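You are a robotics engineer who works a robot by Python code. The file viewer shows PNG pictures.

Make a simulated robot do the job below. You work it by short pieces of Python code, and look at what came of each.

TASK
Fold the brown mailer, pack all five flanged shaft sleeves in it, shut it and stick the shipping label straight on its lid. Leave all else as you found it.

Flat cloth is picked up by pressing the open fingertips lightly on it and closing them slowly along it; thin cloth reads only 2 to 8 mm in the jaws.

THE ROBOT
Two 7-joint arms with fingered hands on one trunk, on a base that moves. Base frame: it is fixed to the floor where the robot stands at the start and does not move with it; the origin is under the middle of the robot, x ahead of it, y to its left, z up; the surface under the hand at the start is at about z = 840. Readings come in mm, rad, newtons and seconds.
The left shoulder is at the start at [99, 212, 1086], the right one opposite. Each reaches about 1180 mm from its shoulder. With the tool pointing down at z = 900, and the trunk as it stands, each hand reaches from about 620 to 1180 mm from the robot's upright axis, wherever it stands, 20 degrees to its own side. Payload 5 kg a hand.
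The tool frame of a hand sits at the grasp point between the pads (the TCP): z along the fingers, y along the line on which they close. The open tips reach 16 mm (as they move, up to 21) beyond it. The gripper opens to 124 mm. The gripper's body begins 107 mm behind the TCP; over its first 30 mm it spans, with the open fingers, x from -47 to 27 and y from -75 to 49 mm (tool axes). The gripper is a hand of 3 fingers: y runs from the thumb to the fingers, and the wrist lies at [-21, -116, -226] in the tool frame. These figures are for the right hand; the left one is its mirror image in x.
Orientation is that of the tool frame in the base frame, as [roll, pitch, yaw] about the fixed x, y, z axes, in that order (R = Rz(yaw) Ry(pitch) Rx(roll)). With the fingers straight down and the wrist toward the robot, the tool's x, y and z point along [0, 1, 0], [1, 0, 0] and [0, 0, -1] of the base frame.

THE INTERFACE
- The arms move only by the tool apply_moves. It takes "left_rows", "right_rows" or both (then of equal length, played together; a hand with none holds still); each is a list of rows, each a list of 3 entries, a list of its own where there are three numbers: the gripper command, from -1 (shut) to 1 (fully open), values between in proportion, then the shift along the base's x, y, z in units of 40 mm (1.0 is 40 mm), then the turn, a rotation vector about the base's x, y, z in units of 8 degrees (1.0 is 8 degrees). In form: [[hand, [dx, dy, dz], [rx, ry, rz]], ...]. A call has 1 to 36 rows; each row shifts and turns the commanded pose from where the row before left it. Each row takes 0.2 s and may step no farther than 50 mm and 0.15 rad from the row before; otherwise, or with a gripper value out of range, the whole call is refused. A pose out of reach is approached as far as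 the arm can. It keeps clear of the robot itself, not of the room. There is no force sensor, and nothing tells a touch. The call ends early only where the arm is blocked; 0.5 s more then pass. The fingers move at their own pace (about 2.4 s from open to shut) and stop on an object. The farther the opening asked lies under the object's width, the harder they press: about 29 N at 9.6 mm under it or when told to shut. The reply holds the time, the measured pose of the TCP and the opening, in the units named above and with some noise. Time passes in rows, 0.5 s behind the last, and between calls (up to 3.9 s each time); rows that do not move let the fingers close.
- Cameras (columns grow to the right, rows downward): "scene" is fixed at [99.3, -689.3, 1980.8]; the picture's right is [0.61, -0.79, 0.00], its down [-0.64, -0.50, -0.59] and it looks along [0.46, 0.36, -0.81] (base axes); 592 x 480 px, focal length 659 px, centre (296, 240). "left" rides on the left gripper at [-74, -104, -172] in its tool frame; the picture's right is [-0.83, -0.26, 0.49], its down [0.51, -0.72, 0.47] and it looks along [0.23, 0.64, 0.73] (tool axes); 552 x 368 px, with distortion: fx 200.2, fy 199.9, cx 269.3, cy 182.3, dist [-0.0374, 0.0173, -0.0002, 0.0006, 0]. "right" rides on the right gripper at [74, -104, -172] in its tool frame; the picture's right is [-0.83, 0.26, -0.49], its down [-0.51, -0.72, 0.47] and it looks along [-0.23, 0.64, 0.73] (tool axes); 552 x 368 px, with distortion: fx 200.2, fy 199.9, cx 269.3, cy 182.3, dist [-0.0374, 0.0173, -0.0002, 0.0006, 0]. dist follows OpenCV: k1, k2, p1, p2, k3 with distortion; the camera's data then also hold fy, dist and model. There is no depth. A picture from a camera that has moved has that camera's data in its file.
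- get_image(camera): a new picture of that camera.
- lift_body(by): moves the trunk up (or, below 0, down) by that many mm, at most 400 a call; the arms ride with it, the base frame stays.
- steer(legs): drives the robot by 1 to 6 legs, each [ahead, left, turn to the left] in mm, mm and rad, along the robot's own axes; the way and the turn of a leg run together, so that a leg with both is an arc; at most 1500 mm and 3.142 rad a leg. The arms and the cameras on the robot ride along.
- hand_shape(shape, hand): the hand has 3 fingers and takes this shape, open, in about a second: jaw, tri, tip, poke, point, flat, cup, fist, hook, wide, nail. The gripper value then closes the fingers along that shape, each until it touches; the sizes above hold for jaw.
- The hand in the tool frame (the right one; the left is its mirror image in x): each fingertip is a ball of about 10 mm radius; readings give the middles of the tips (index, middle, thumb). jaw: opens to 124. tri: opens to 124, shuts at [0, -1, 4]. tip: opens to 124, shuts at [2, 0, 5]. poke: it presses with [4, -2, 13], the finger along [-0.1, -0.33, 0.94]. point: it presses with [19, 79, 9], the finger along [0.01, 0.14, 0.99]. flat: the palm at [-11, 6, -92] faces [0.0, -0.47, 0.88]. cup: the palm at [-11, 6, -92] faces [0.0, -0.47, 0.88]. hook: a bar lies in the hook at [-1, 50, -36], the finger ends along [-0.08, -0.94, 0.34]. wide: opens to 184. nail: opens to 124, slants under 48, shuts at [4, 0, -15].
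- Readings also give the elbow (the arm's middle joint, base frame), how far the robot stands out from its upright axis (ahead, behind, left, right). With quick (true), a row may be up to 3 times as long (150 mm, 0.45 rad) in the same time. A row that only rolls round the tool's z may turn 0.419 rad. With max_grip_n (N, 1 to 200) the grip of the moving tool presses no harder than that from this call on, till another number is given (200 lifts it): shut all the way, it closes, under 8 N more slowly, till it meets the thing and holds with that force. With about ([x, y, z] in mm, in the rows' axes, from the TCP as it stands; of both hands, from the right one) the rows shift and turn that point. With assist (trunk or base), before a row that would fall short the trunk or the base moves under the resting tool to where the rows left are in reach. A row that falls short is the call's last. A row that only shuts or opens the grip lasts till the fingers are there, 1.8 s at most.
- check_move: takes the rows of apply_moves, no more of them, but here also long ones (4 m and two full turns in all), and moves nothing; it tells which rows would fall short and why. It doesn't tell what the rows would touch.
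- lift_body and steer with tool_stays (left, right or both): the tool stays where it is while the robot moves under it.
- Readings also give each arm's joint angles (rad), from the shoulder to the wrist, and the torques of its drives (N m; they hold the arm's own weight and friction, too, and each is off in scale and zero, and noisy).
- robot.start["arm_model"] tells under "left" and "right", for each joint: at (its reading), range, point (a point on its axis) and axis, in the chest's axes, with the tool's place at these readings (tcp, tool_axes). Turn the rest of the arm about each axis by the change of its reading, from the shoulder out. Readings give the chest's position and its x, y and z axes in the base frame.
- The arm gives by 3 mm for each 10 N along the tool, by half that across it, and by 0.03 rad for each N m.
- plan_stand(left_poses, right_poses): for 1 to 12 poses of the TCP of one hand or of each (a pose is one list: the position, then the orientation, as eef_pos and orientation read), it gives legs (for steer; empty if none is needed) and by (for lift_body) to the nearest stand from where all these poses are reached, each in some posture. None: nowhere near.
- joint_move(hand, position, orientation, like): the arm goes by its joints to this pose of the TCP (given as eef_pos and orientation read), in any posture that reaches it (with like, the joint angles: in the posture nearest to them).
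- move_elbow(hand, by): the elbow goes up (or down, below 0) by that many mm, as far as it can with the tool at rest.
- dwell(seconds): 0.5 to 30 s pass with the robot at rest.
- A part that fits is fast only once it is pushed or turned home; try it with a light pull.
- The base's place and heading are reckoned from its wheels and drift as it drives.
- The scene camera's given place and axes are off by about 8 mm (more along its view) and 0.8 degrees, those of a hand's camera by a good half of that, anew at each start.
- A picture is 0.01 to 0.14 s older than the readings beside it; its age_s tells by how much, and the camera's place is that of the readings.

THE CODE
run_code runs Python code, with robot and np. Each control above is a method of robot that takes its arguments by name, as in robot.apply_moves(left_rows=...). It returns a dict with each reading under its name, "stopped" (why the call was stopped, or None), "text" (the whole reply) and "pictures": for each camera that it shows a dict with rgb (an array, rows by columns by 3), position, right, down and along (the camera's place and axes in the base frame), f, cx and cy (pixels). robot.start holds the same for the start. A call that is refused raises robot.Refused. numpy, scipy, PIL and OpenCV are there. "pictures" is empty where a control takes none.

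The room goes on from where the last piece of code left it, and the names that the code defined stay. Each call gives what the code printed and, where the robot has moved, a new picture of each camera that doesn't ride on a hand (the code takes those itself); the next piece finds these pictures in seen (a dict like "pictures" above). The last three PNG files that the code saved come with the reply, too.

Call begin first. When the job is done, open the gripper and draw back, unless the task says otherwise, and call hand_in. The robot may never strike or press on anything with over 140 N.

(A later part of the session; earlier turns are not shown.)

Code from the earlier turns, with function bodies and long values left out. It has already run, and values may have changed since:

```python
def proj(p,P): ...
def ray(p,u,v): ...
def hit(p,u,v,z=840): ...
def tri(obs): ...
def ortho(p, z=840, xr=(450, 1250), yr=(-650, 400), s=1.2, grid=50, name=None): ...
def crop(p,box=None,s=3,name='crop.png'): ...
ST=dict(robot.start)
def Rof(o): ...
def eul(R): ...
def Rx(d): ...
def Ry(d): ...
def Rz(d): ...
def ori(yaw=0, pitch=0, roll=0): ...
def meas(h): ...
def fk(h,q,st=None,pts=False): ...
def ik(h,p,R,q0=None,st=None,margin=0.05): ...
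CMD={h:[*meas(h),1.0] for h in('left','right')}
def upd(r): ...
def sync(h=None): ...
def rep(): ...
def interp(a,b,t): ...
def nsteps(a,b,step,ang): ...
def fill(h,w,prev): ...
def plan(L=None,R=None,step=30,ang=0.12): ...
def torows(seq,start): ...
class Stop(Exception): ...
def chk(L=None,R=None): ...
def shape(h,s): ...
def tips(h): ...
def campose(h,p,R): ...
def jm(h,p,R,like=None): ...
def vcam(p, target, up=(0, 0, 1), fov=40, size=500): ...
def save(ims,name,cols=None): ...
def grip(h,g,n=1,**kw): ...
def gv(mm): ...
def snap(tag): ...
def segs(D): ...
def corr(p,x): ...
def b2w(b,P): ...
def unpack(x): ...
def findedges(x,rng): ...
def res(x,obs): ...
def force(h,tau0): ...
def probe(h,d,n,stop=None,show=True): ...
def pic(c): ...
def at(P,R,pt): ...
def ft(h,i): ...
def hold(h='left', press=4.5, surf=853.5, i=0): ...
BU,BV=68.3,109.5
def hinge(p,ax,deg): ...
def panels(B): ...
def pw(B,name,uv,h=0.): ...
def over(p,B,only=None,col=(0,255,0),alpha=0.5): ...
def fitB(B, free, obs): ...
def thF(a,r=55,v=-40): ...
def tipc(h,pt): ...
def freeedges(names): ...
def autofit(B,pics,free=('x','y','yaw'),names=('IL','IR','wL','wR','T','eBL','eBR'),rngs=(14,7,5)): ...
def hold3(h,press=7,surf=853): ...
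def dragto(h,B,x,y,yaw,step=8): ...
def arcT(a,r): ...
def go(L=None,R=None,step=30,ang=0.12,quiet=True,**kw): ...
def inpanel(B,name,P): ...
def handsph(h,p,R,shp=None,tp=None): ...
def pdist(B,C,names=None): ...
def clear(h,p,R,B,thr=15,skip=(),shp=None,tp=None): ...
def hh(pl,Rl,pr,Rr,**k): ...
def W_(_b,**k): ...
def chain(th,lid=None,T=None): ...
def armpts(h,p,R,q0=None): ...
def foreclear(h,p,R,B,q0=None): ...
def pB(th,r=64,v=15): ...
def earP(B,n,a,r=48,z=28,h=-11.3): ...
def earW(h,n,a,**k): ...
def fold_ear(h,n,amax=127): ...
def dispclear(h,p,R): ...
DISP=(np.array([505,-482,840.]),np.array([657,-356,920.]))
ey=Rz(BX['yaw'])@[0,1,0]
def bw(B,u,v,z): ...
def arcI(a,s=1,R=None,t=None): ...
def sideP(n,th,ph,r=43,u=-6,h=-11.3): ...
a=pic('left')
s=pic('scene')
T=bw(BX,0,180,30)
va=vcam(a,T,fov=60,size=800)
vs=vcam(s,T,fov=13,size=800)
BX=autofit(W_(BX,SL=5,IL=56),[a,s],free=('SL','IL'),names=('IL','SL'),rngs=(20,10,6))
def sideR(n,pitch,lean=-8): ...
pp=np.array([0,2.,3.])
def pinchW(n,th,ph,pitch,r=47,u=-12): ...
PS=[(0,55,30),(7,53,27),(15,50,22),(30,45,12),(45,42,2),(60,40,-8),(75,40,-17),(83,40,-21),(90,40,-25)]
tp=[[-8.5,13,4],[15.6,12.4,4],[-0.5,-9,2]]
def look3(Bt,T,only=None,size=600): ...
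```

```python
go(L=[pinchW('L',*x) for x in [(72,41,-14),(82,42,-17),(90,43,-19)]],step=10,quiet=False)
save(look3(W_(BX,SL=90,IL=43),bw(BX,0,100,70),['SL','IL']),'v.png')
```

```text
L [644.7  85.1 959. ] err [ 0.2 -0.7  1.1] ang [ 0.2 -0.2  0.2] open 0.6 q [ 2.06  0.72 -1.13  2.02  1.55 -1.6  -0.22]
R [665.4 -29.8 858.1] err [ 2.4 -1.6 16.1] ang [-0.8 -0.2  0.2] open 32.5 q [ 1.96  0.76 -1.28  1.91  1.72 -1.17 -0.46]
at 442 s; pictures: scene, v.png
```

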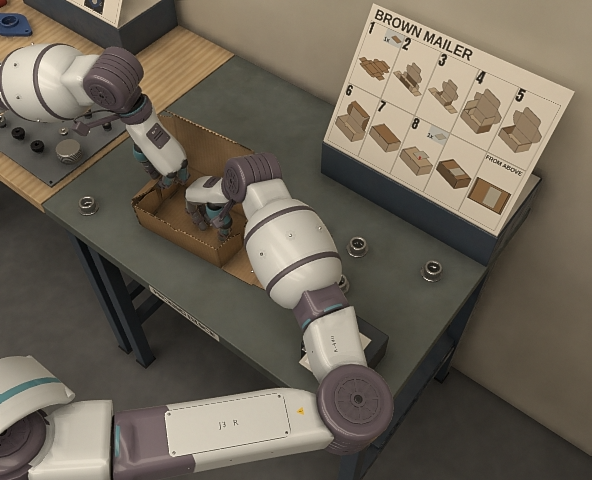

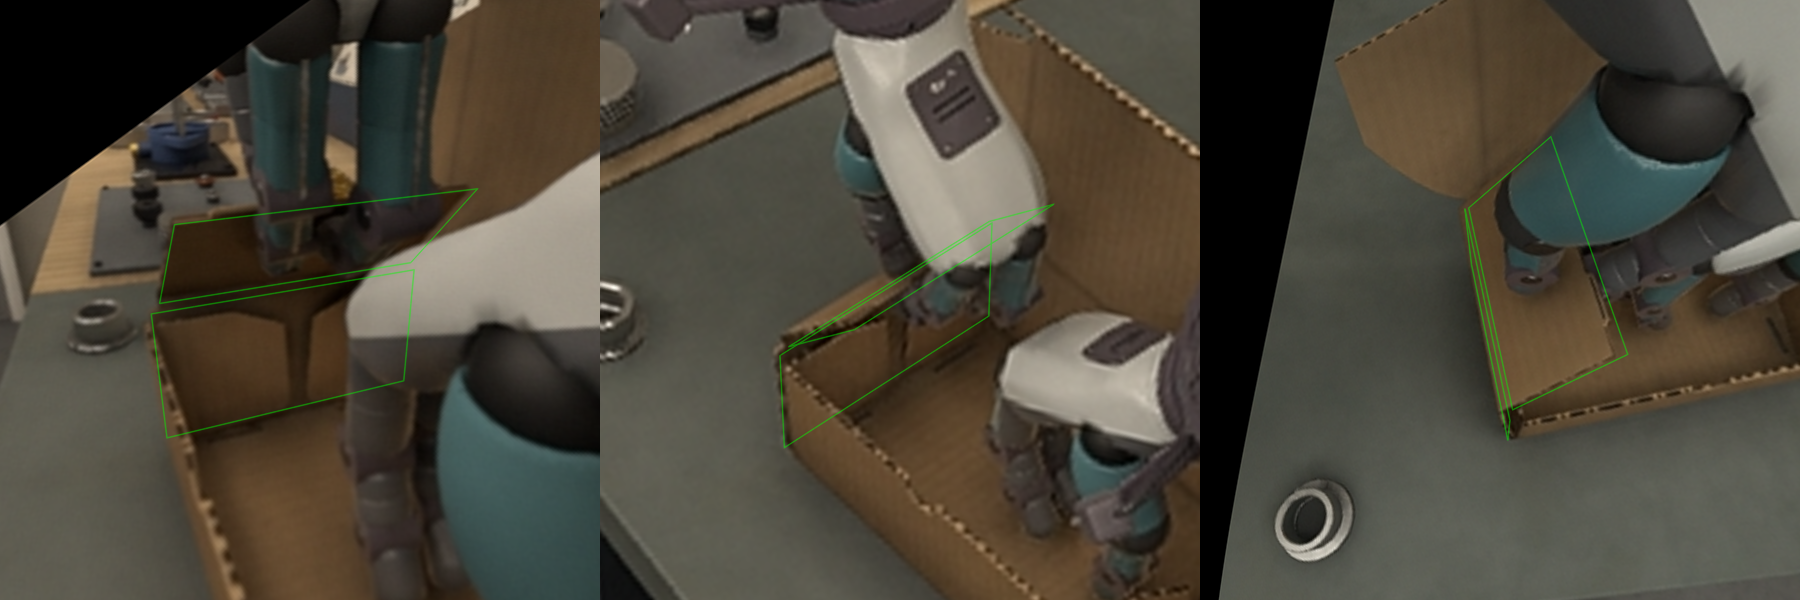

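```python
go(L=[pinchW('L',*x) for x in [(78,46,-17),(66,50,-14),(55,53,-12)]],step=10)
grip('left',gv(40),2,max_grip_n=200)
go(L=[pinchW('L',55,53,-12,r=110)],step=20)
go(L=[(bw(BX,-25,270,170),sideR('L',25,-3),1.0)])
a=pic('left');s=pic('scene');b=pic('right')
BX=autofit(W_(BX,SL=54,IL=53),[a,s,b],free=('SL','IL'),names=('IL','SL'),rngs=(20,10,6))
save(look3(BX,bw(BX,0,130,60),['SL','IL']),'v.png')
```

```text
fit {'SL': 55.1, 'IL': 41.7} n 13 med 0.41
at 449 s; pictures: scene, v.png
```

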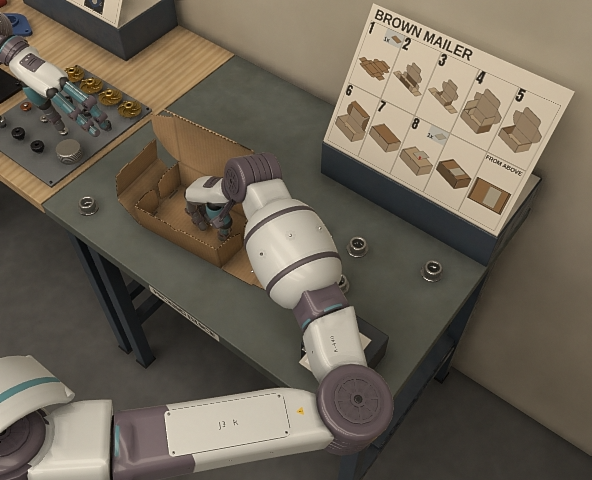

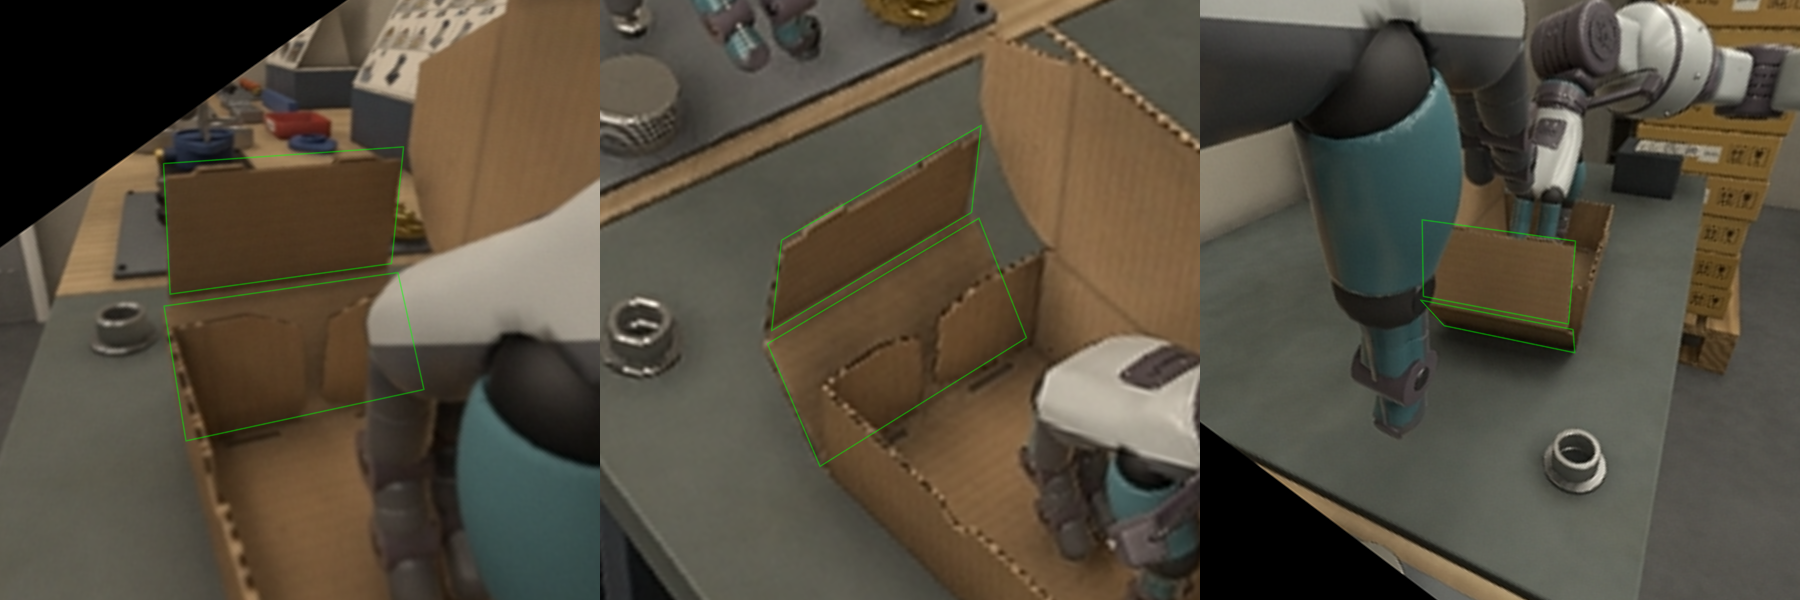

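```python
BX.update(SL=53,IL=45)
def vz(P,n): q=inpanel(BX,'bot',P);return np.array([q[1]*(1 if n=='L' else -1),q[2]])
def thumbVZ(n,th,r):
    s=1 if n=='L' else -1;return vz(pw(W_(BX,**{'S'+n:th}),'S'+n,(0,s*(BV+r)),-11.3),n)
def fingVZ(n,th,ph,r): return vz(sideP(n,th,ph,r),n)
def jawW(n,Tm,Fc=None,pitch=None,dist=143,u=-8,lean=-4):
    s=1 if n=='L' else -1;Tm=np.array(Tm,float)
    if Fc is not None:
        d=np.array(Fc)-Tm;dist=np.linalg.norm(d);pitch=np.degrees(np.arctan2(d[1],-d[0]))+np.degrees(2.2/dist)
    R=sideR(n,pitch,lean)
    return (at(bw(BX,u,s*Tm[0],Tm[1]),R,[0,-dist/2,2.5]),R,gv(dist-20)),pitch,dist
def jtips(h,dist):
    m=1 if h=='right' else -1;return [[9*m,dist/2,4.5],[-16*m,dist/2,5],[0,-dist/2,2.5]]
def rollplan(n,ph0=45):
    A=[(50,ph0,jawW(n,thumbVZ(n,50,52)+[55,55],pitch=45)),(50,ph0,jawW(n,thumbVZ(n,50,52)+[16,10],pitch=45))]
    for th,r,p in((52,52,45),(62,53,47),(72,55,49),(82,57,52),(91,58,54)): A.append((th,ph0,jawW(n,thumbVZ(n,th,r),pitch=p)))
    Tm=thumbVZ(n,91,58);Bq=[]
    for d in(133,123,113,103,95): Bq.append((90,ph0,jawW(n,Tm,pitch=54,dist=d)))
    Cq=[]
    for ph,r,rt in((52,62,58),(62,58,57),(74,55,56),(86,53,54),(98,51,52),(110,50,50),(122,48,48),(134,46,46),(146,44,44),(157,42,42),(168,40,41),(179,38,40)):
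        Cq.append((90,ph,jawW(n,thumbVZ(n,91,rt),fingVZ(n,90,ph,r))))
    return A,Bq,Cq
A_,B_,C_=rollplan('L')
for th,ph,(w,p,d) in A_+B_[-1:]+C_:
    Bt=W_(BX,SL=max(th,53),IL=ph,B=88);tp=jtips('left',d)
    print(th,ph,round(p),round(d),clear('left',w[0],w[1],Bt,6,('t0','t1','t2'),tp=tp),hh(w[0],w[1],*meas('right'),tl=tp),foreclear('left',w[0],w[1],Bt))
chk(L=[x[2][0] for x in A_+B_+C_])
crop(pic('scene'),(0,40,170,200),6,'c.png')
```

```text
50 45 45 143 [] t0/palm:105 e0.000 fore-wL:192 low 898
50 45 45 143 [] t1/f0:51 e0.000 fore-wL:151 low 869
52 45 45 143 ['th-SL:3', 'th-IL:4'] t1/f0:32 e0.000 fore-wL:135 low 860
62 45 47 143 [] t0/palm:34 e0.000 fore-wL:133 low 856
72 45 49 143 [] t0/palm:37 e0.000 fore-wL:130 low 852
82 45 52 143 [] t0/palm:42 e0.001 fore-wL:127 low 844
91 45 54 143 [] t0/palm:43 e0.001 fore-wL:122 low 837
90 45 54 95 [] t1/f0:45 e0.001 fore-wL:135 low 836
90 52 52 86 [] t1/f0:45 e0.001 fore-wL:134 low 841
90 62 45 82 [] t1/f0:39 e0.000 fore-wL:126 low 857
90 74 38 79 [] t0/f0:34 e0.000 fore-wL:114 low 873
90 86 31 76 [] t0/f0:30 e0.000 fore-wL:103 low 886
90 98 24 72 [] t0/f0:28 e0.000 fore-wL:93 low 895
90 110 17 69 [] t0/f0:28 e0.000 fore-wL:85 low 903
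90 122 11 63 [] f0/f0:25 e0.000 fore-wL:79 low 910
90 134 6 57 [] f0/f0:23 e0.000 fore-wL:76 low 916
90 146 1 50 [] f0/f0:24 e0.000 fore-wL:73 low 920
90 157 -2 43 [] f0/f0:26 e0.000 fore-T:68 low 924
90 168 -6 36 [] f0/f0:29 e0.001 fore-T:59 low 928
90 179 -8 29 [] f1/f0:32 e0.001 fore-T:53 low 931
every row is in reach
left fingertips at the last pose, as now bent (base frame): [[645.0, 45.0, 870.0], [670.0, 46.0, 870.0], [638.0, 187.0, 893.0]]
at 449 s; pictures: scene, c.png
```

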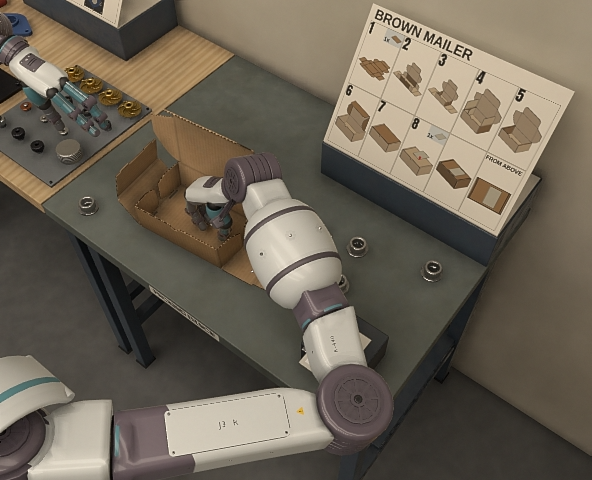

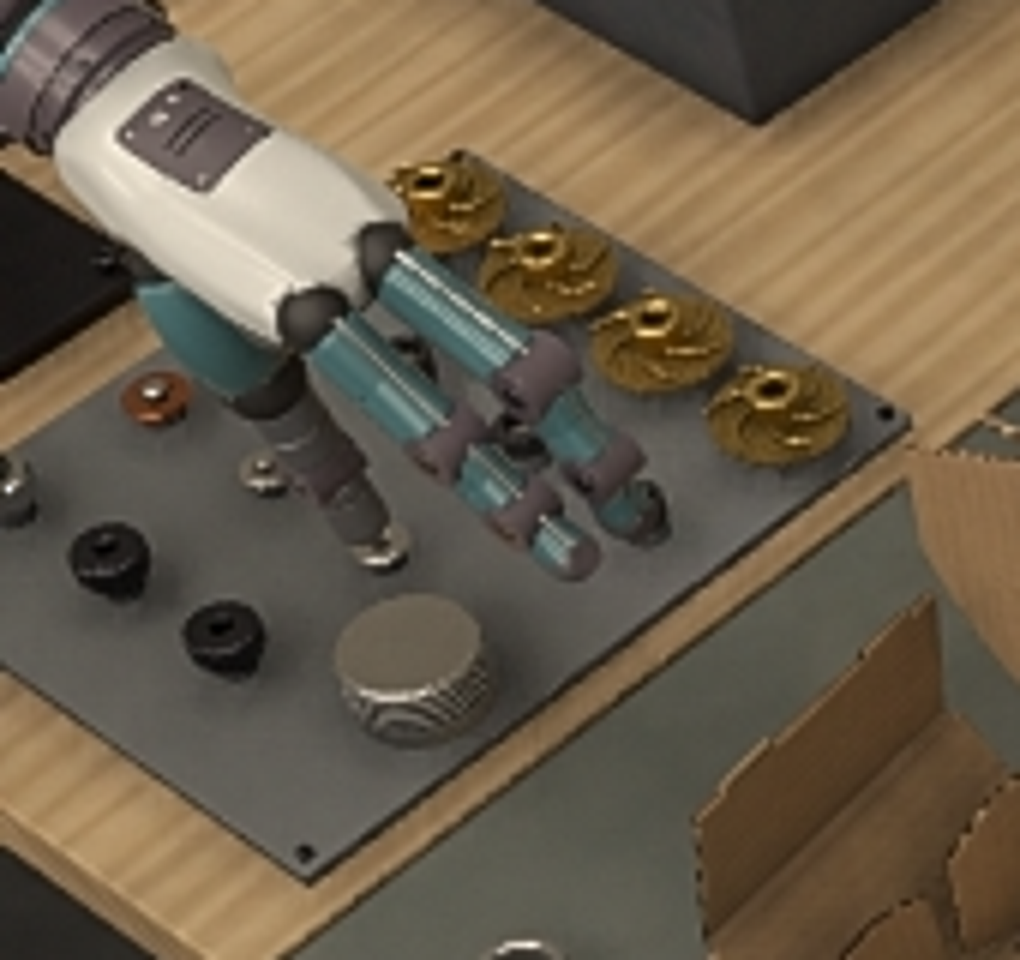

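```python
def armlow(h):
    pos,Rt,P,A=fk(h,ST[h+'_joint angles'],pts=True);w,el=P[5],P[3]
    ts=np.linspace(0,1,13);C=w+(el-w)*ts[:,None];r=np.interp(ts,[0,.15,.3,.5,.65,1],[58,50,72,72,55,65])
    m=C[:,0]+r>465;k=np.argmin(np.where(m,C[:,2]-r,1e4))
    d=(np.linalg.norm(C-np.clip(C,*DISP),axis=1)-r).min()
    return 'low %.0f at %s elbow %s disp %.0f'%(C[k,2]-r[k],C[k,:2].round(0),el.round(0),d)
print(armlow('left'))
go(L=[A_[0][2][0]]);print(armlow('left'))
r=upd(robot.move_elbow(hand='left',by=90));print(r['stopped'],armlow('left'));rep()
```

```text
low 1031 at [416. 573.] elbow [ 228.  669. 1033.] disp 812
low 939 at [445. 525.] elbow [264. 642. 962.] disp 718
None low 982 at [443. 534.] elbow [ 261.  660. 1050.] disp 719
L [636.7 165.8 980.8] err [ 0.1 -1.3 -2. ] ang [-0.1 -0.1  0.1] open 117.4 q [ 1.89  1.28 -1.28  1.98  2.84 -0.78 -1.46]
R [665.4 -29.7 858.1] err [ 2.4 -1.5 16.1] ang [-0.8 -0.1  0.2] open 32.6 q [ 1.96  0.76 -1.28  1.91  1.72 -1.17 -0.46]
at 452 s; pictures: scene
```

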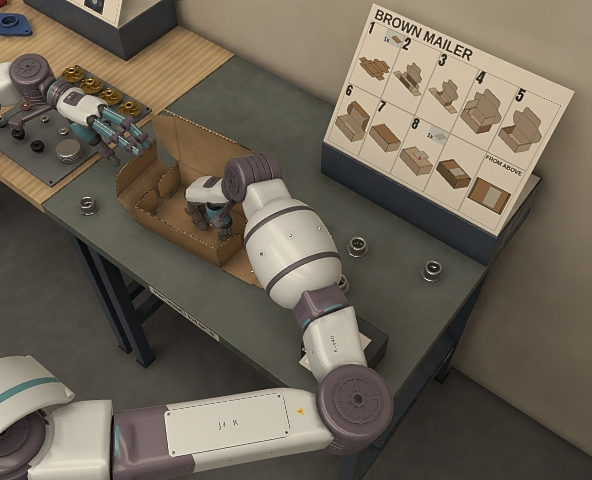

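```python
for x in A_[1:]:
    go(L=[x[2][0]],step=15);print(x[0],armlow('left'),ST['left_joint angles'][4],vz(tips('left')[2],'L').round(1))
    if float(armlow('left').split()[1])<888: print('too low');break
save(look3(W_(BX,SL=90,IL=45),bw(BX,0,90,90),['SL','IL']),'v.png')
```

```text
50 low 933 at [456. 506.] elbow [282. 642. 995.] disp 674 2.667 [167.8  42.9]
52 low 922 at [461. 495.] elbow [291. 636. 980.] disp 657 2.615 [152.  34.]
62 low 917 at [462. 492.] elbow [291. 632. 970.] disp 655 2.627 [145.7  43. ]
72 low 911 at [464. 488.] elbow [294. 627. 958.] disp 652 2.627 [138.3  48.7]
82 low 901 at [464. 484.] elbow [294. 622. 943.] disp 649 2.651 [126.9  58.6]
91 low 894 at [466. 480.] elbow [297. 618. 930.] disp 644 2.653 [118.9  61.3]
at 458 s; pictures: scene, v.png
```

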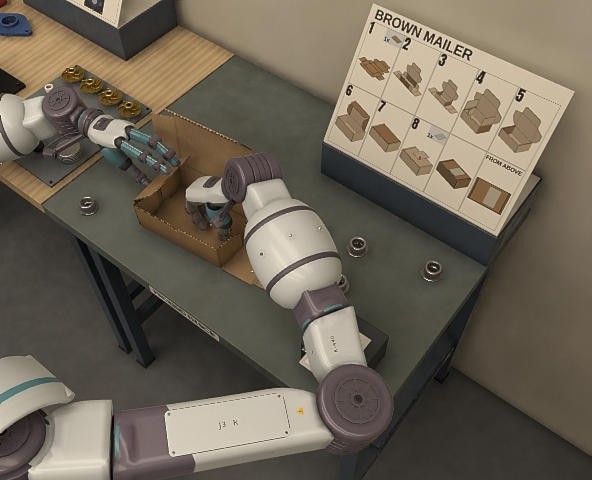

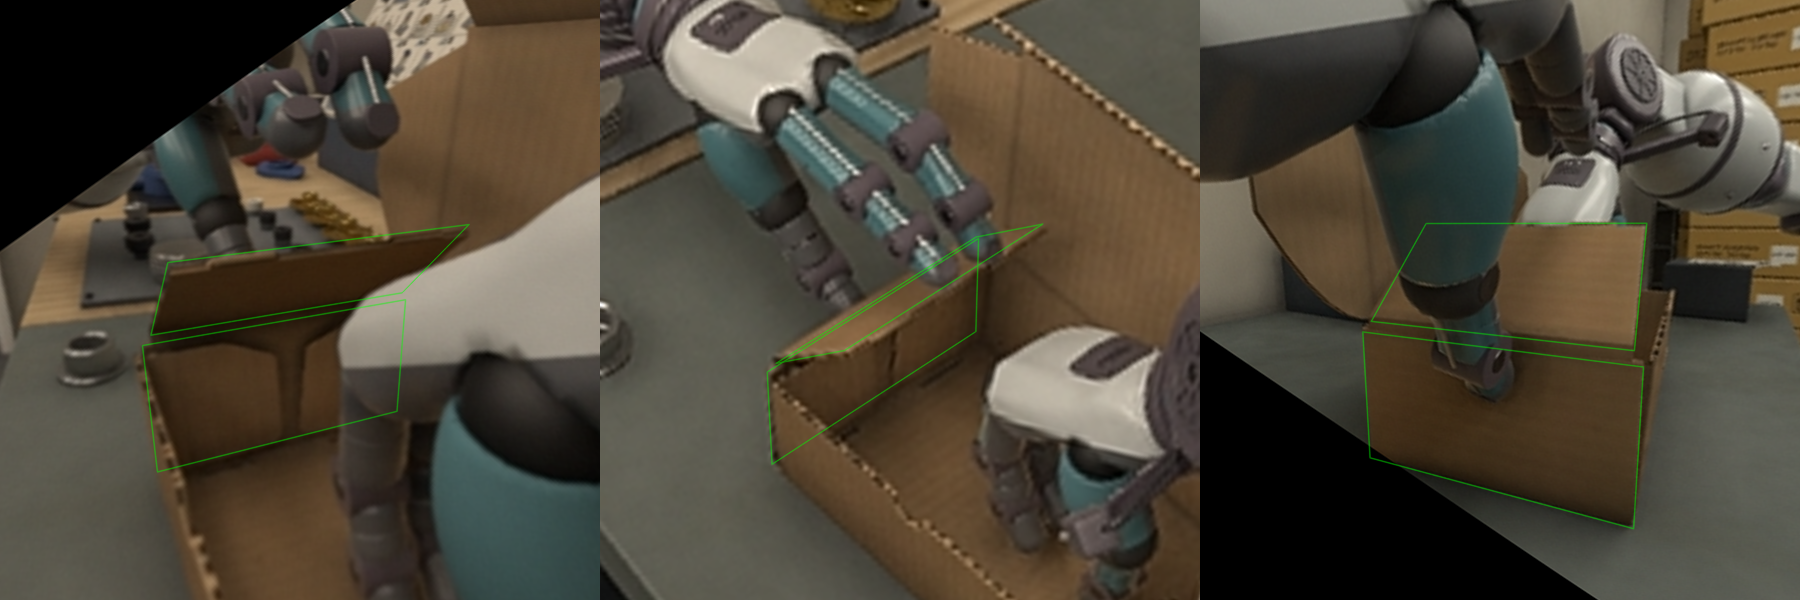

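```python
def stepjaw(h,n,xs):
    for x in xs:
        go(**{h[0].upper():[x[2][0]]},step=12,ang=0.14);t=tips(h)
        print(x[1],round(x[2][2]),'op',ST[h+'_opening'],'thumb',vz(t[2],n).round(1),'fing',vz(t[0],n).round(1),vz(t[1],n).round(1),'err',(meas(h)[0]-CMD[h][0]).round(1),armlow(h)[:8])
stepjaw('left','L',B_+C_[:2])
ims=look3(W_(BX,SL=90,IL=62),bw(BX,0,90,80),['SL','IL'])
stepjaw('left','L',C_[2:6])
save(ims+look3(W_(BX,SL=90,IL=110),bw(BX,0,90,60),['SL','IL']),'v.png',3)
```

```text
45 133 op 113.4 thumb [116.6  59.2] fing [ 40.6 162.6] [ 40.8 164.1] err [ 0.2  0.5 -0.2] low 888 
45 123 op 110.0 thumb [117.6  58.2] fing [ 44.2 155.9] [ 43.7 159.6] err [-0.9 -0.1  0.5] low 883 
45 113 op 103.8 thumb [120.9  57.8] fing [ 50.3 151.2] [ 49.7 155.8] err [-0.4  1.8  1.7] low 874 
45 103 op 94.3 thumb [120.1  57.3] fing [ 55.  142.6] [ 53.6 148. ] err [1.  0.5 1.2] low 868 
45 95 op 85.6 thumb [120.8  57.6] fing [ 59.7 137.1] [ 59.5 140.7] err [-0.6  0.7  2. ] low 863 
52 86 op 74.9 thumb [120.4  57.4] fing [ 63.5 127.8] [ 63.4 129.5] err [0.7 1.5 1.3] low 869 
62 82 op 64.4 thumb [119.9  58.4] fing [ 59.6 115. ] [ 58.6 117.7] err [0.2 0.8 1.2] low 892 
74 79 op 52.9 thumb [115.4  59.6] fing [ 57.6 100.5] [ 57.9 103.2] err [0.8 0.1 0.7] low 918 
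86 76 op 54.9 thumb [120.   53.7] fing [53.5 91.1] [54.1 93.1] err [1.5 0.5 1.2] low 936 
98 72 op 49.3 thumb [117.4  53.5] fing [55.3 78.2] [55.5 79.8] err [-0.4  0.5  0.6] low 944 
110 69 op 47.9 thumb [118.9  51.5] fing [54.3 69.6] [54.2 71.5] err [-0.7 -0.   2.5] low 956
at 468 s; pictures: scene, v.png
```

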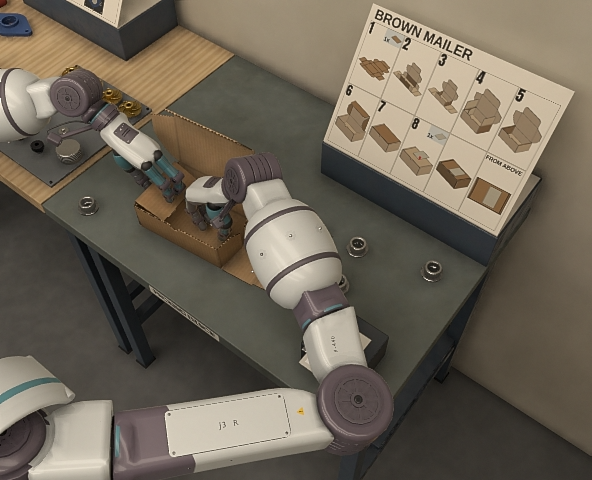

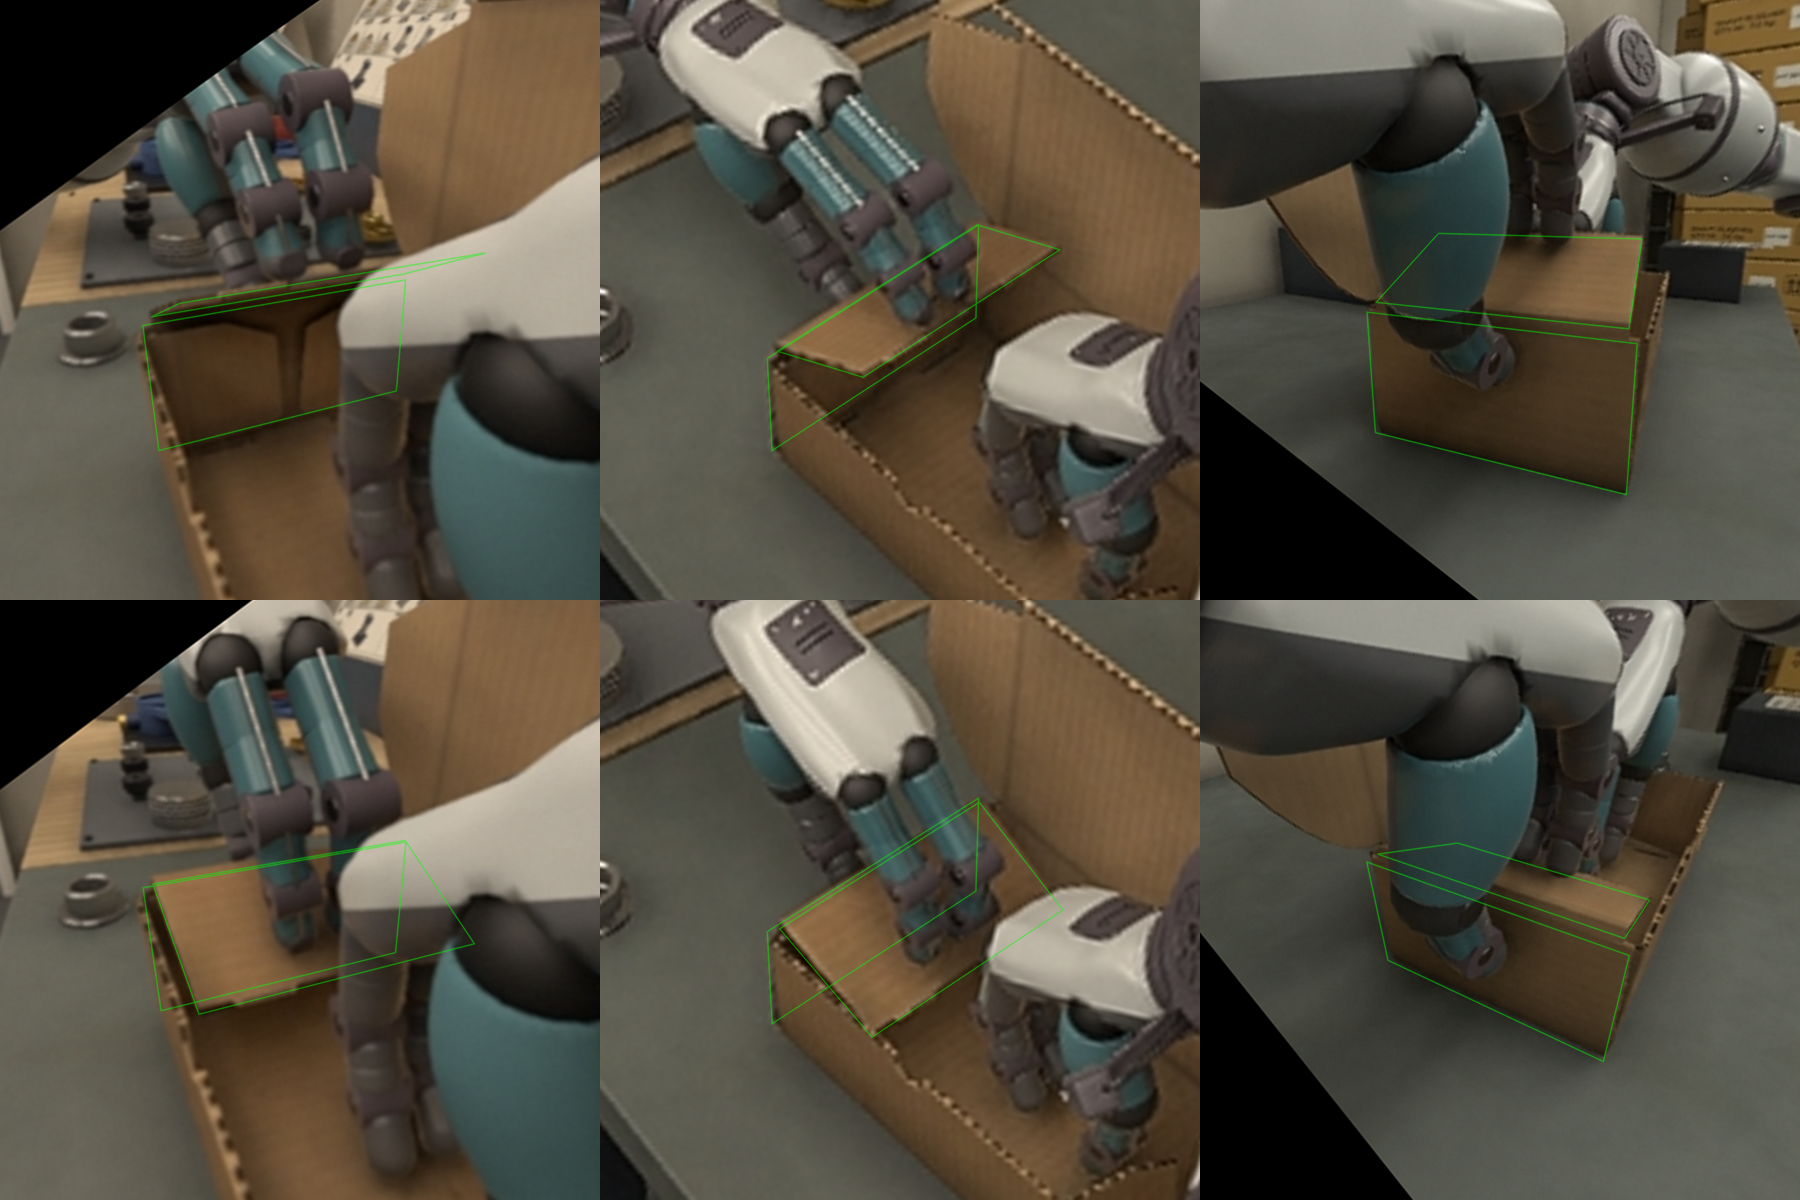

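```python
stepjaw('left','L',C_[6:10])
ims=look3(W_(BX,SL=90,IL=157),bw(BX,0,90,40),['SL','IL'])
stepjaw('left','L',C_[10:])
save(ims+look3(W_(BX,SL=90,IL=180),bw(BX,0,90,40),['SL','IL']),'v.png',3)
```

```text
122 63 op 43.9 thumb [119.7  48.7] fing [58.2 58.3] [57.6 61. ] err [1.1 0.2 0.7] low 953 
134 57 op 38.8 thumb [117.7  47.8] fing [63.6 50.9] [61.7 52.5] err [ 1.5 -0.4  1.7] low 950 
146 50 op 32.9 thumb [117.   45.1] fing [70.9 43. ] [67.7 45.6] err [-0.  -0.1  0.6] low 961 
157 43 op 25.0 thumb [115.5  44.7] fing [78.1 40. ] [77.3 42.5] err [ 0.6 -0.7  2.3] low 954 
168 36 op 20.2 thumb [113.1  42.8] fing [82.  36.4] [80.7 38.8] err [ 0.1 -2.8  1.6] low 960 
179 29 op 17.5 thumb [114.3  43.1] fing [86.6 35.5] [85.  38.6] err [ 0.5 -2.8  2.4] low 963
at 473 s; pictures: scene, v.png
```

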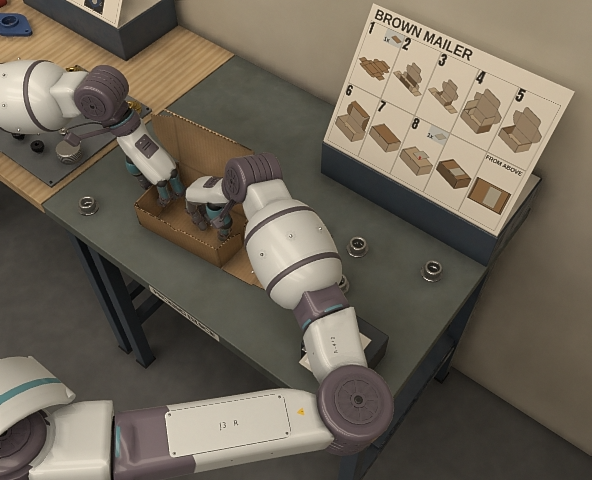

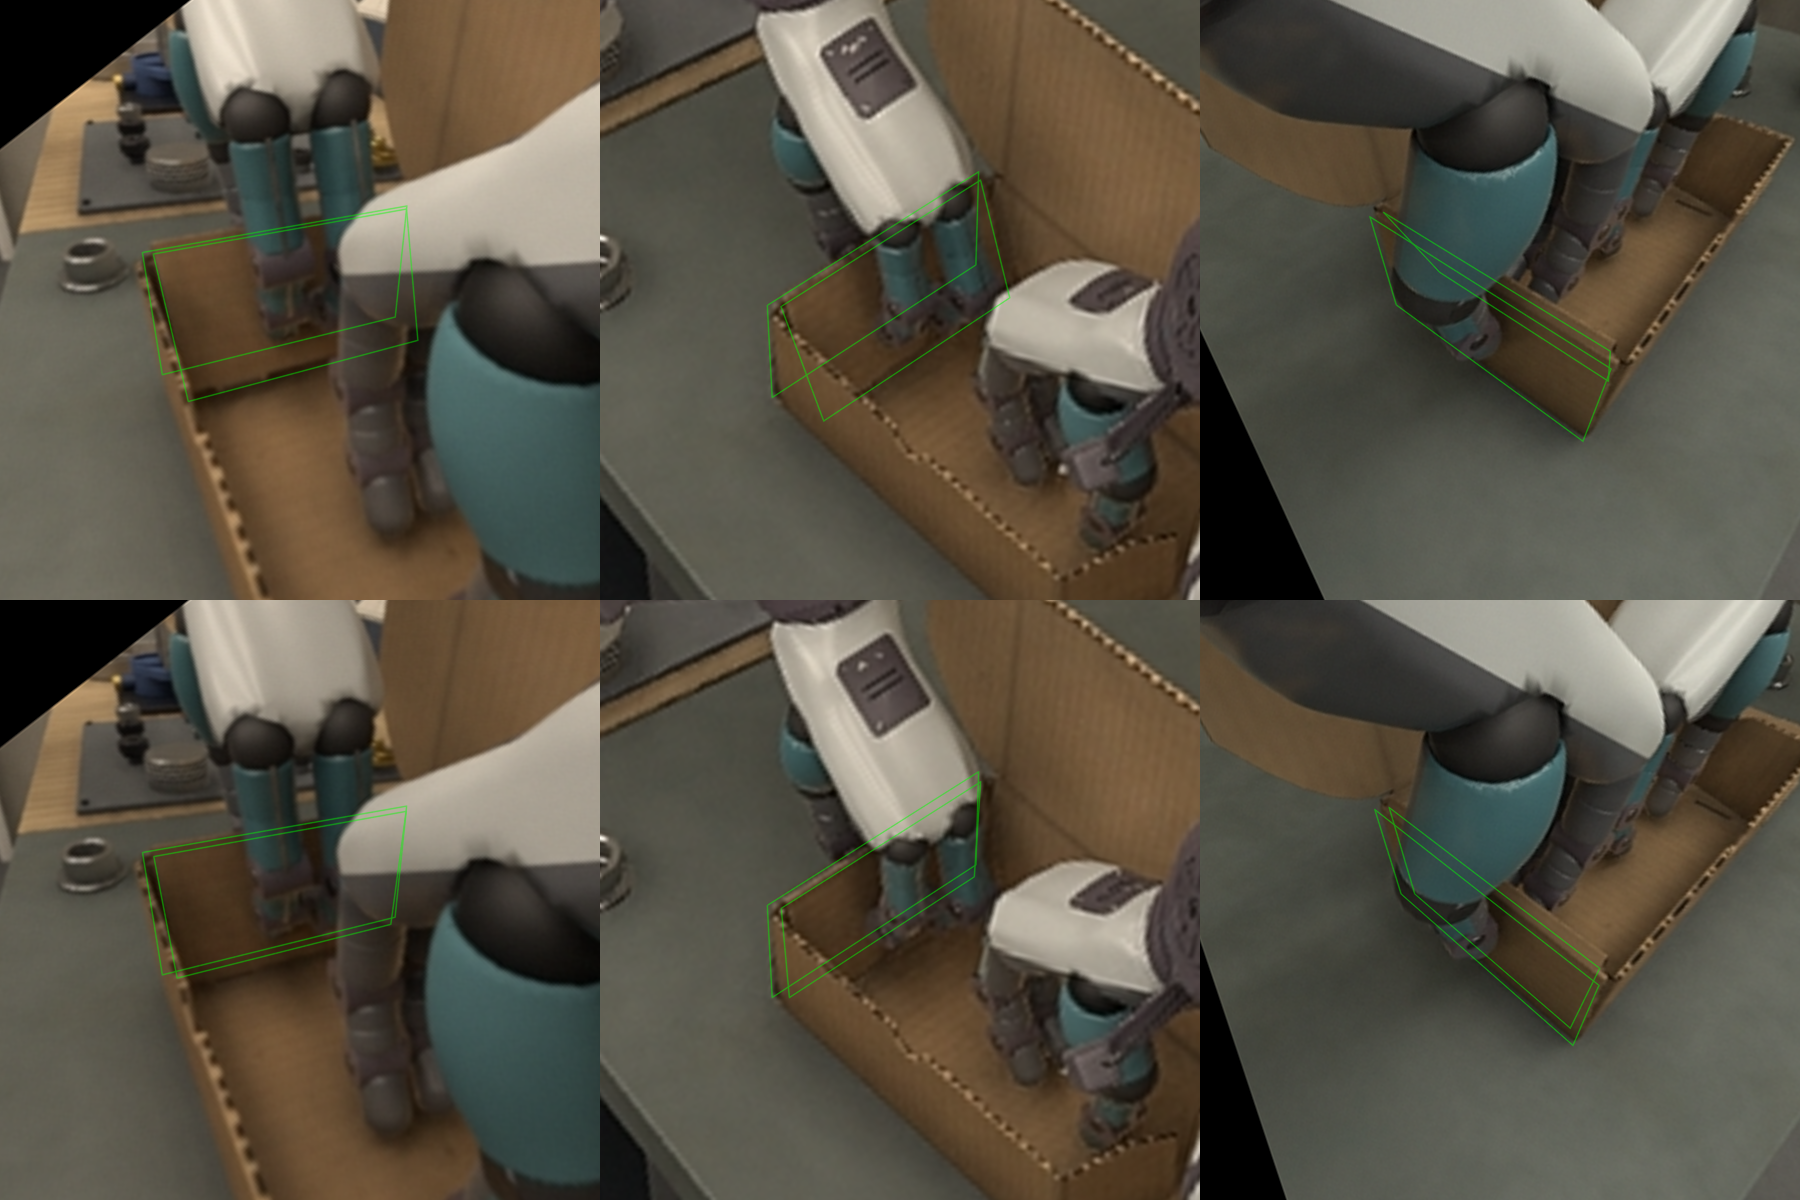

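```python
go(L=[(CMD['left'][0]-ey*3+[0,0,-6],None,-1)],step=4);grip('left',-1,3)
t=tips('left');print(ST['left_opening'],vz(t[2],'L'),vz(t[0],'L'),vz(t[1],'L'))
b=pic('right');s=pic('scene');T=bw(BX,-10,100,20)
save([vcam(b,T,fov=30,size=800),vcam(s,T,fov=7,size=800)],'v.png')
```

```text
16.4 [113.138  39.778] [86.872 34.2  ] [87.616 36.232]
at 474 s; pictures: scene, v.png
```

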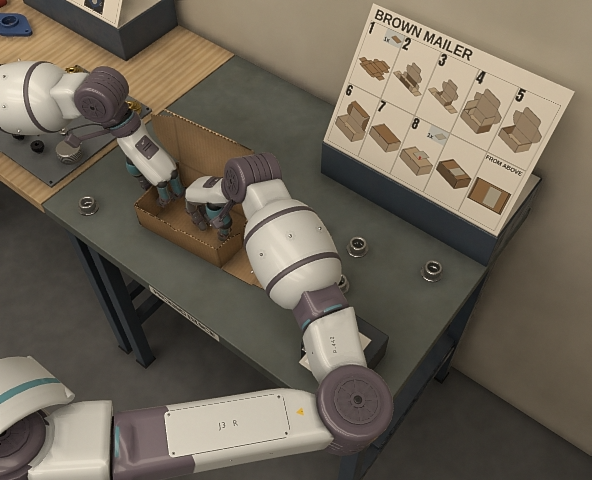

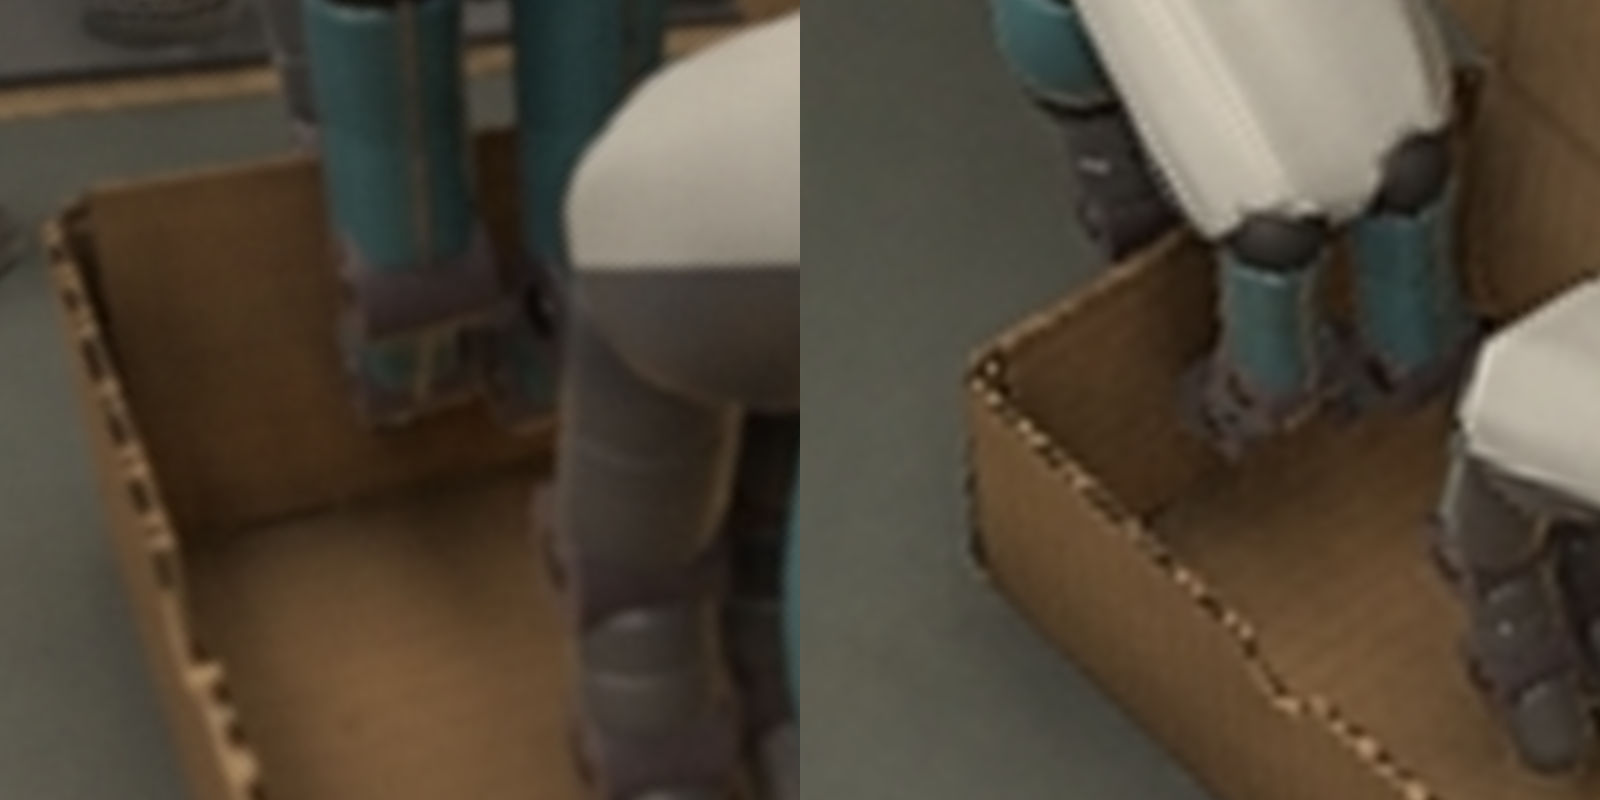

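```python
grip('left',gv(45),3)
b=pic('right');s=pic('scene');a=pic('left');T=bw(BX,-10,100,30)
save([vcam(b,T,fov=30,size=650),vcam(s,T,fov=8,size=650),vcam(a,T,fov=55,size=650)],'v.png')
```

```text
at 476 s; pictures: scene, v.png
```

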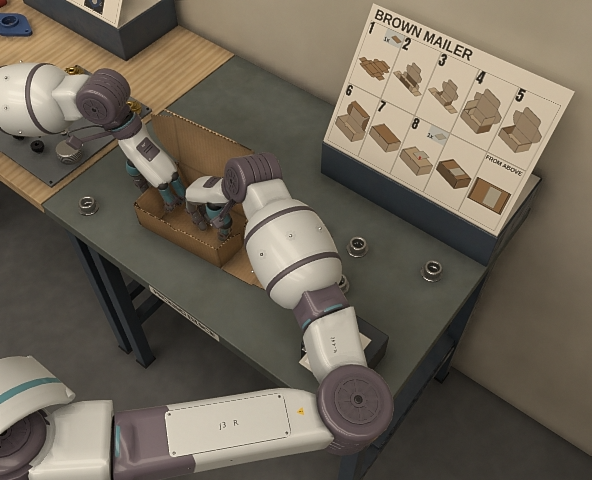

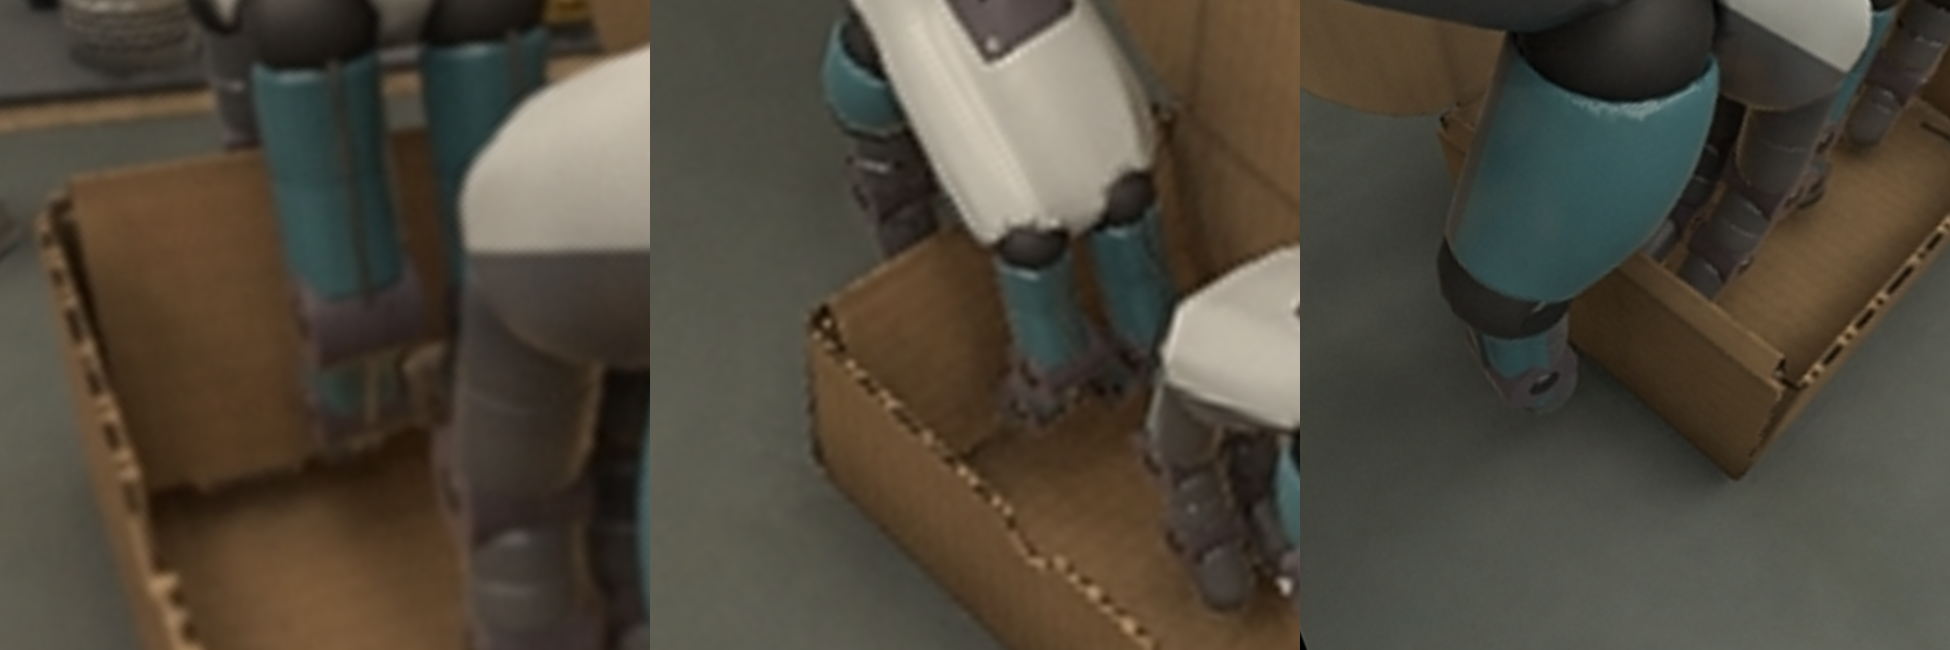

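```python
a1=a
grip('left',-1,3)
a=pic('left');b=pic('right');s=pic('scene')
BX=autofit(BX,[s,b],names=('IR','SR'))
T=bw(BX,-62,103,62)
Bt=W_(BX,SL=90,IL=180)
save([vcam(a1,T,fov=22,size=600),vcam(a,T,fov=22,size=600),over(vcam(a,bw(BX,-40,103,42),fov=45,size=600),Bt,['SL','IL','F']),
      vcam(b,T,fov=12,size=600),over(vcam(b,bw(BX,-30,103,35),fov=26,size=600),Bt,['SL','IL','F','bot']),over(vcam(s,bw(BX,-30,103,35),fov=6,size=600),Bt,['SL','IL','F'])],'v.png',3)
print(ST['left_opening'],ST['left_fingertips'])
```

```text
fit {'x': 665.2, 'y': 7.2, 'yaw': 6.3} n 19 med 0.07
21.8 [[-8.5, 22.6, 2.5], [15.4, 21.2, 3.4], [0.3, -8.2, 2.6]]
at 479 s; pictures: scene, v.png
```

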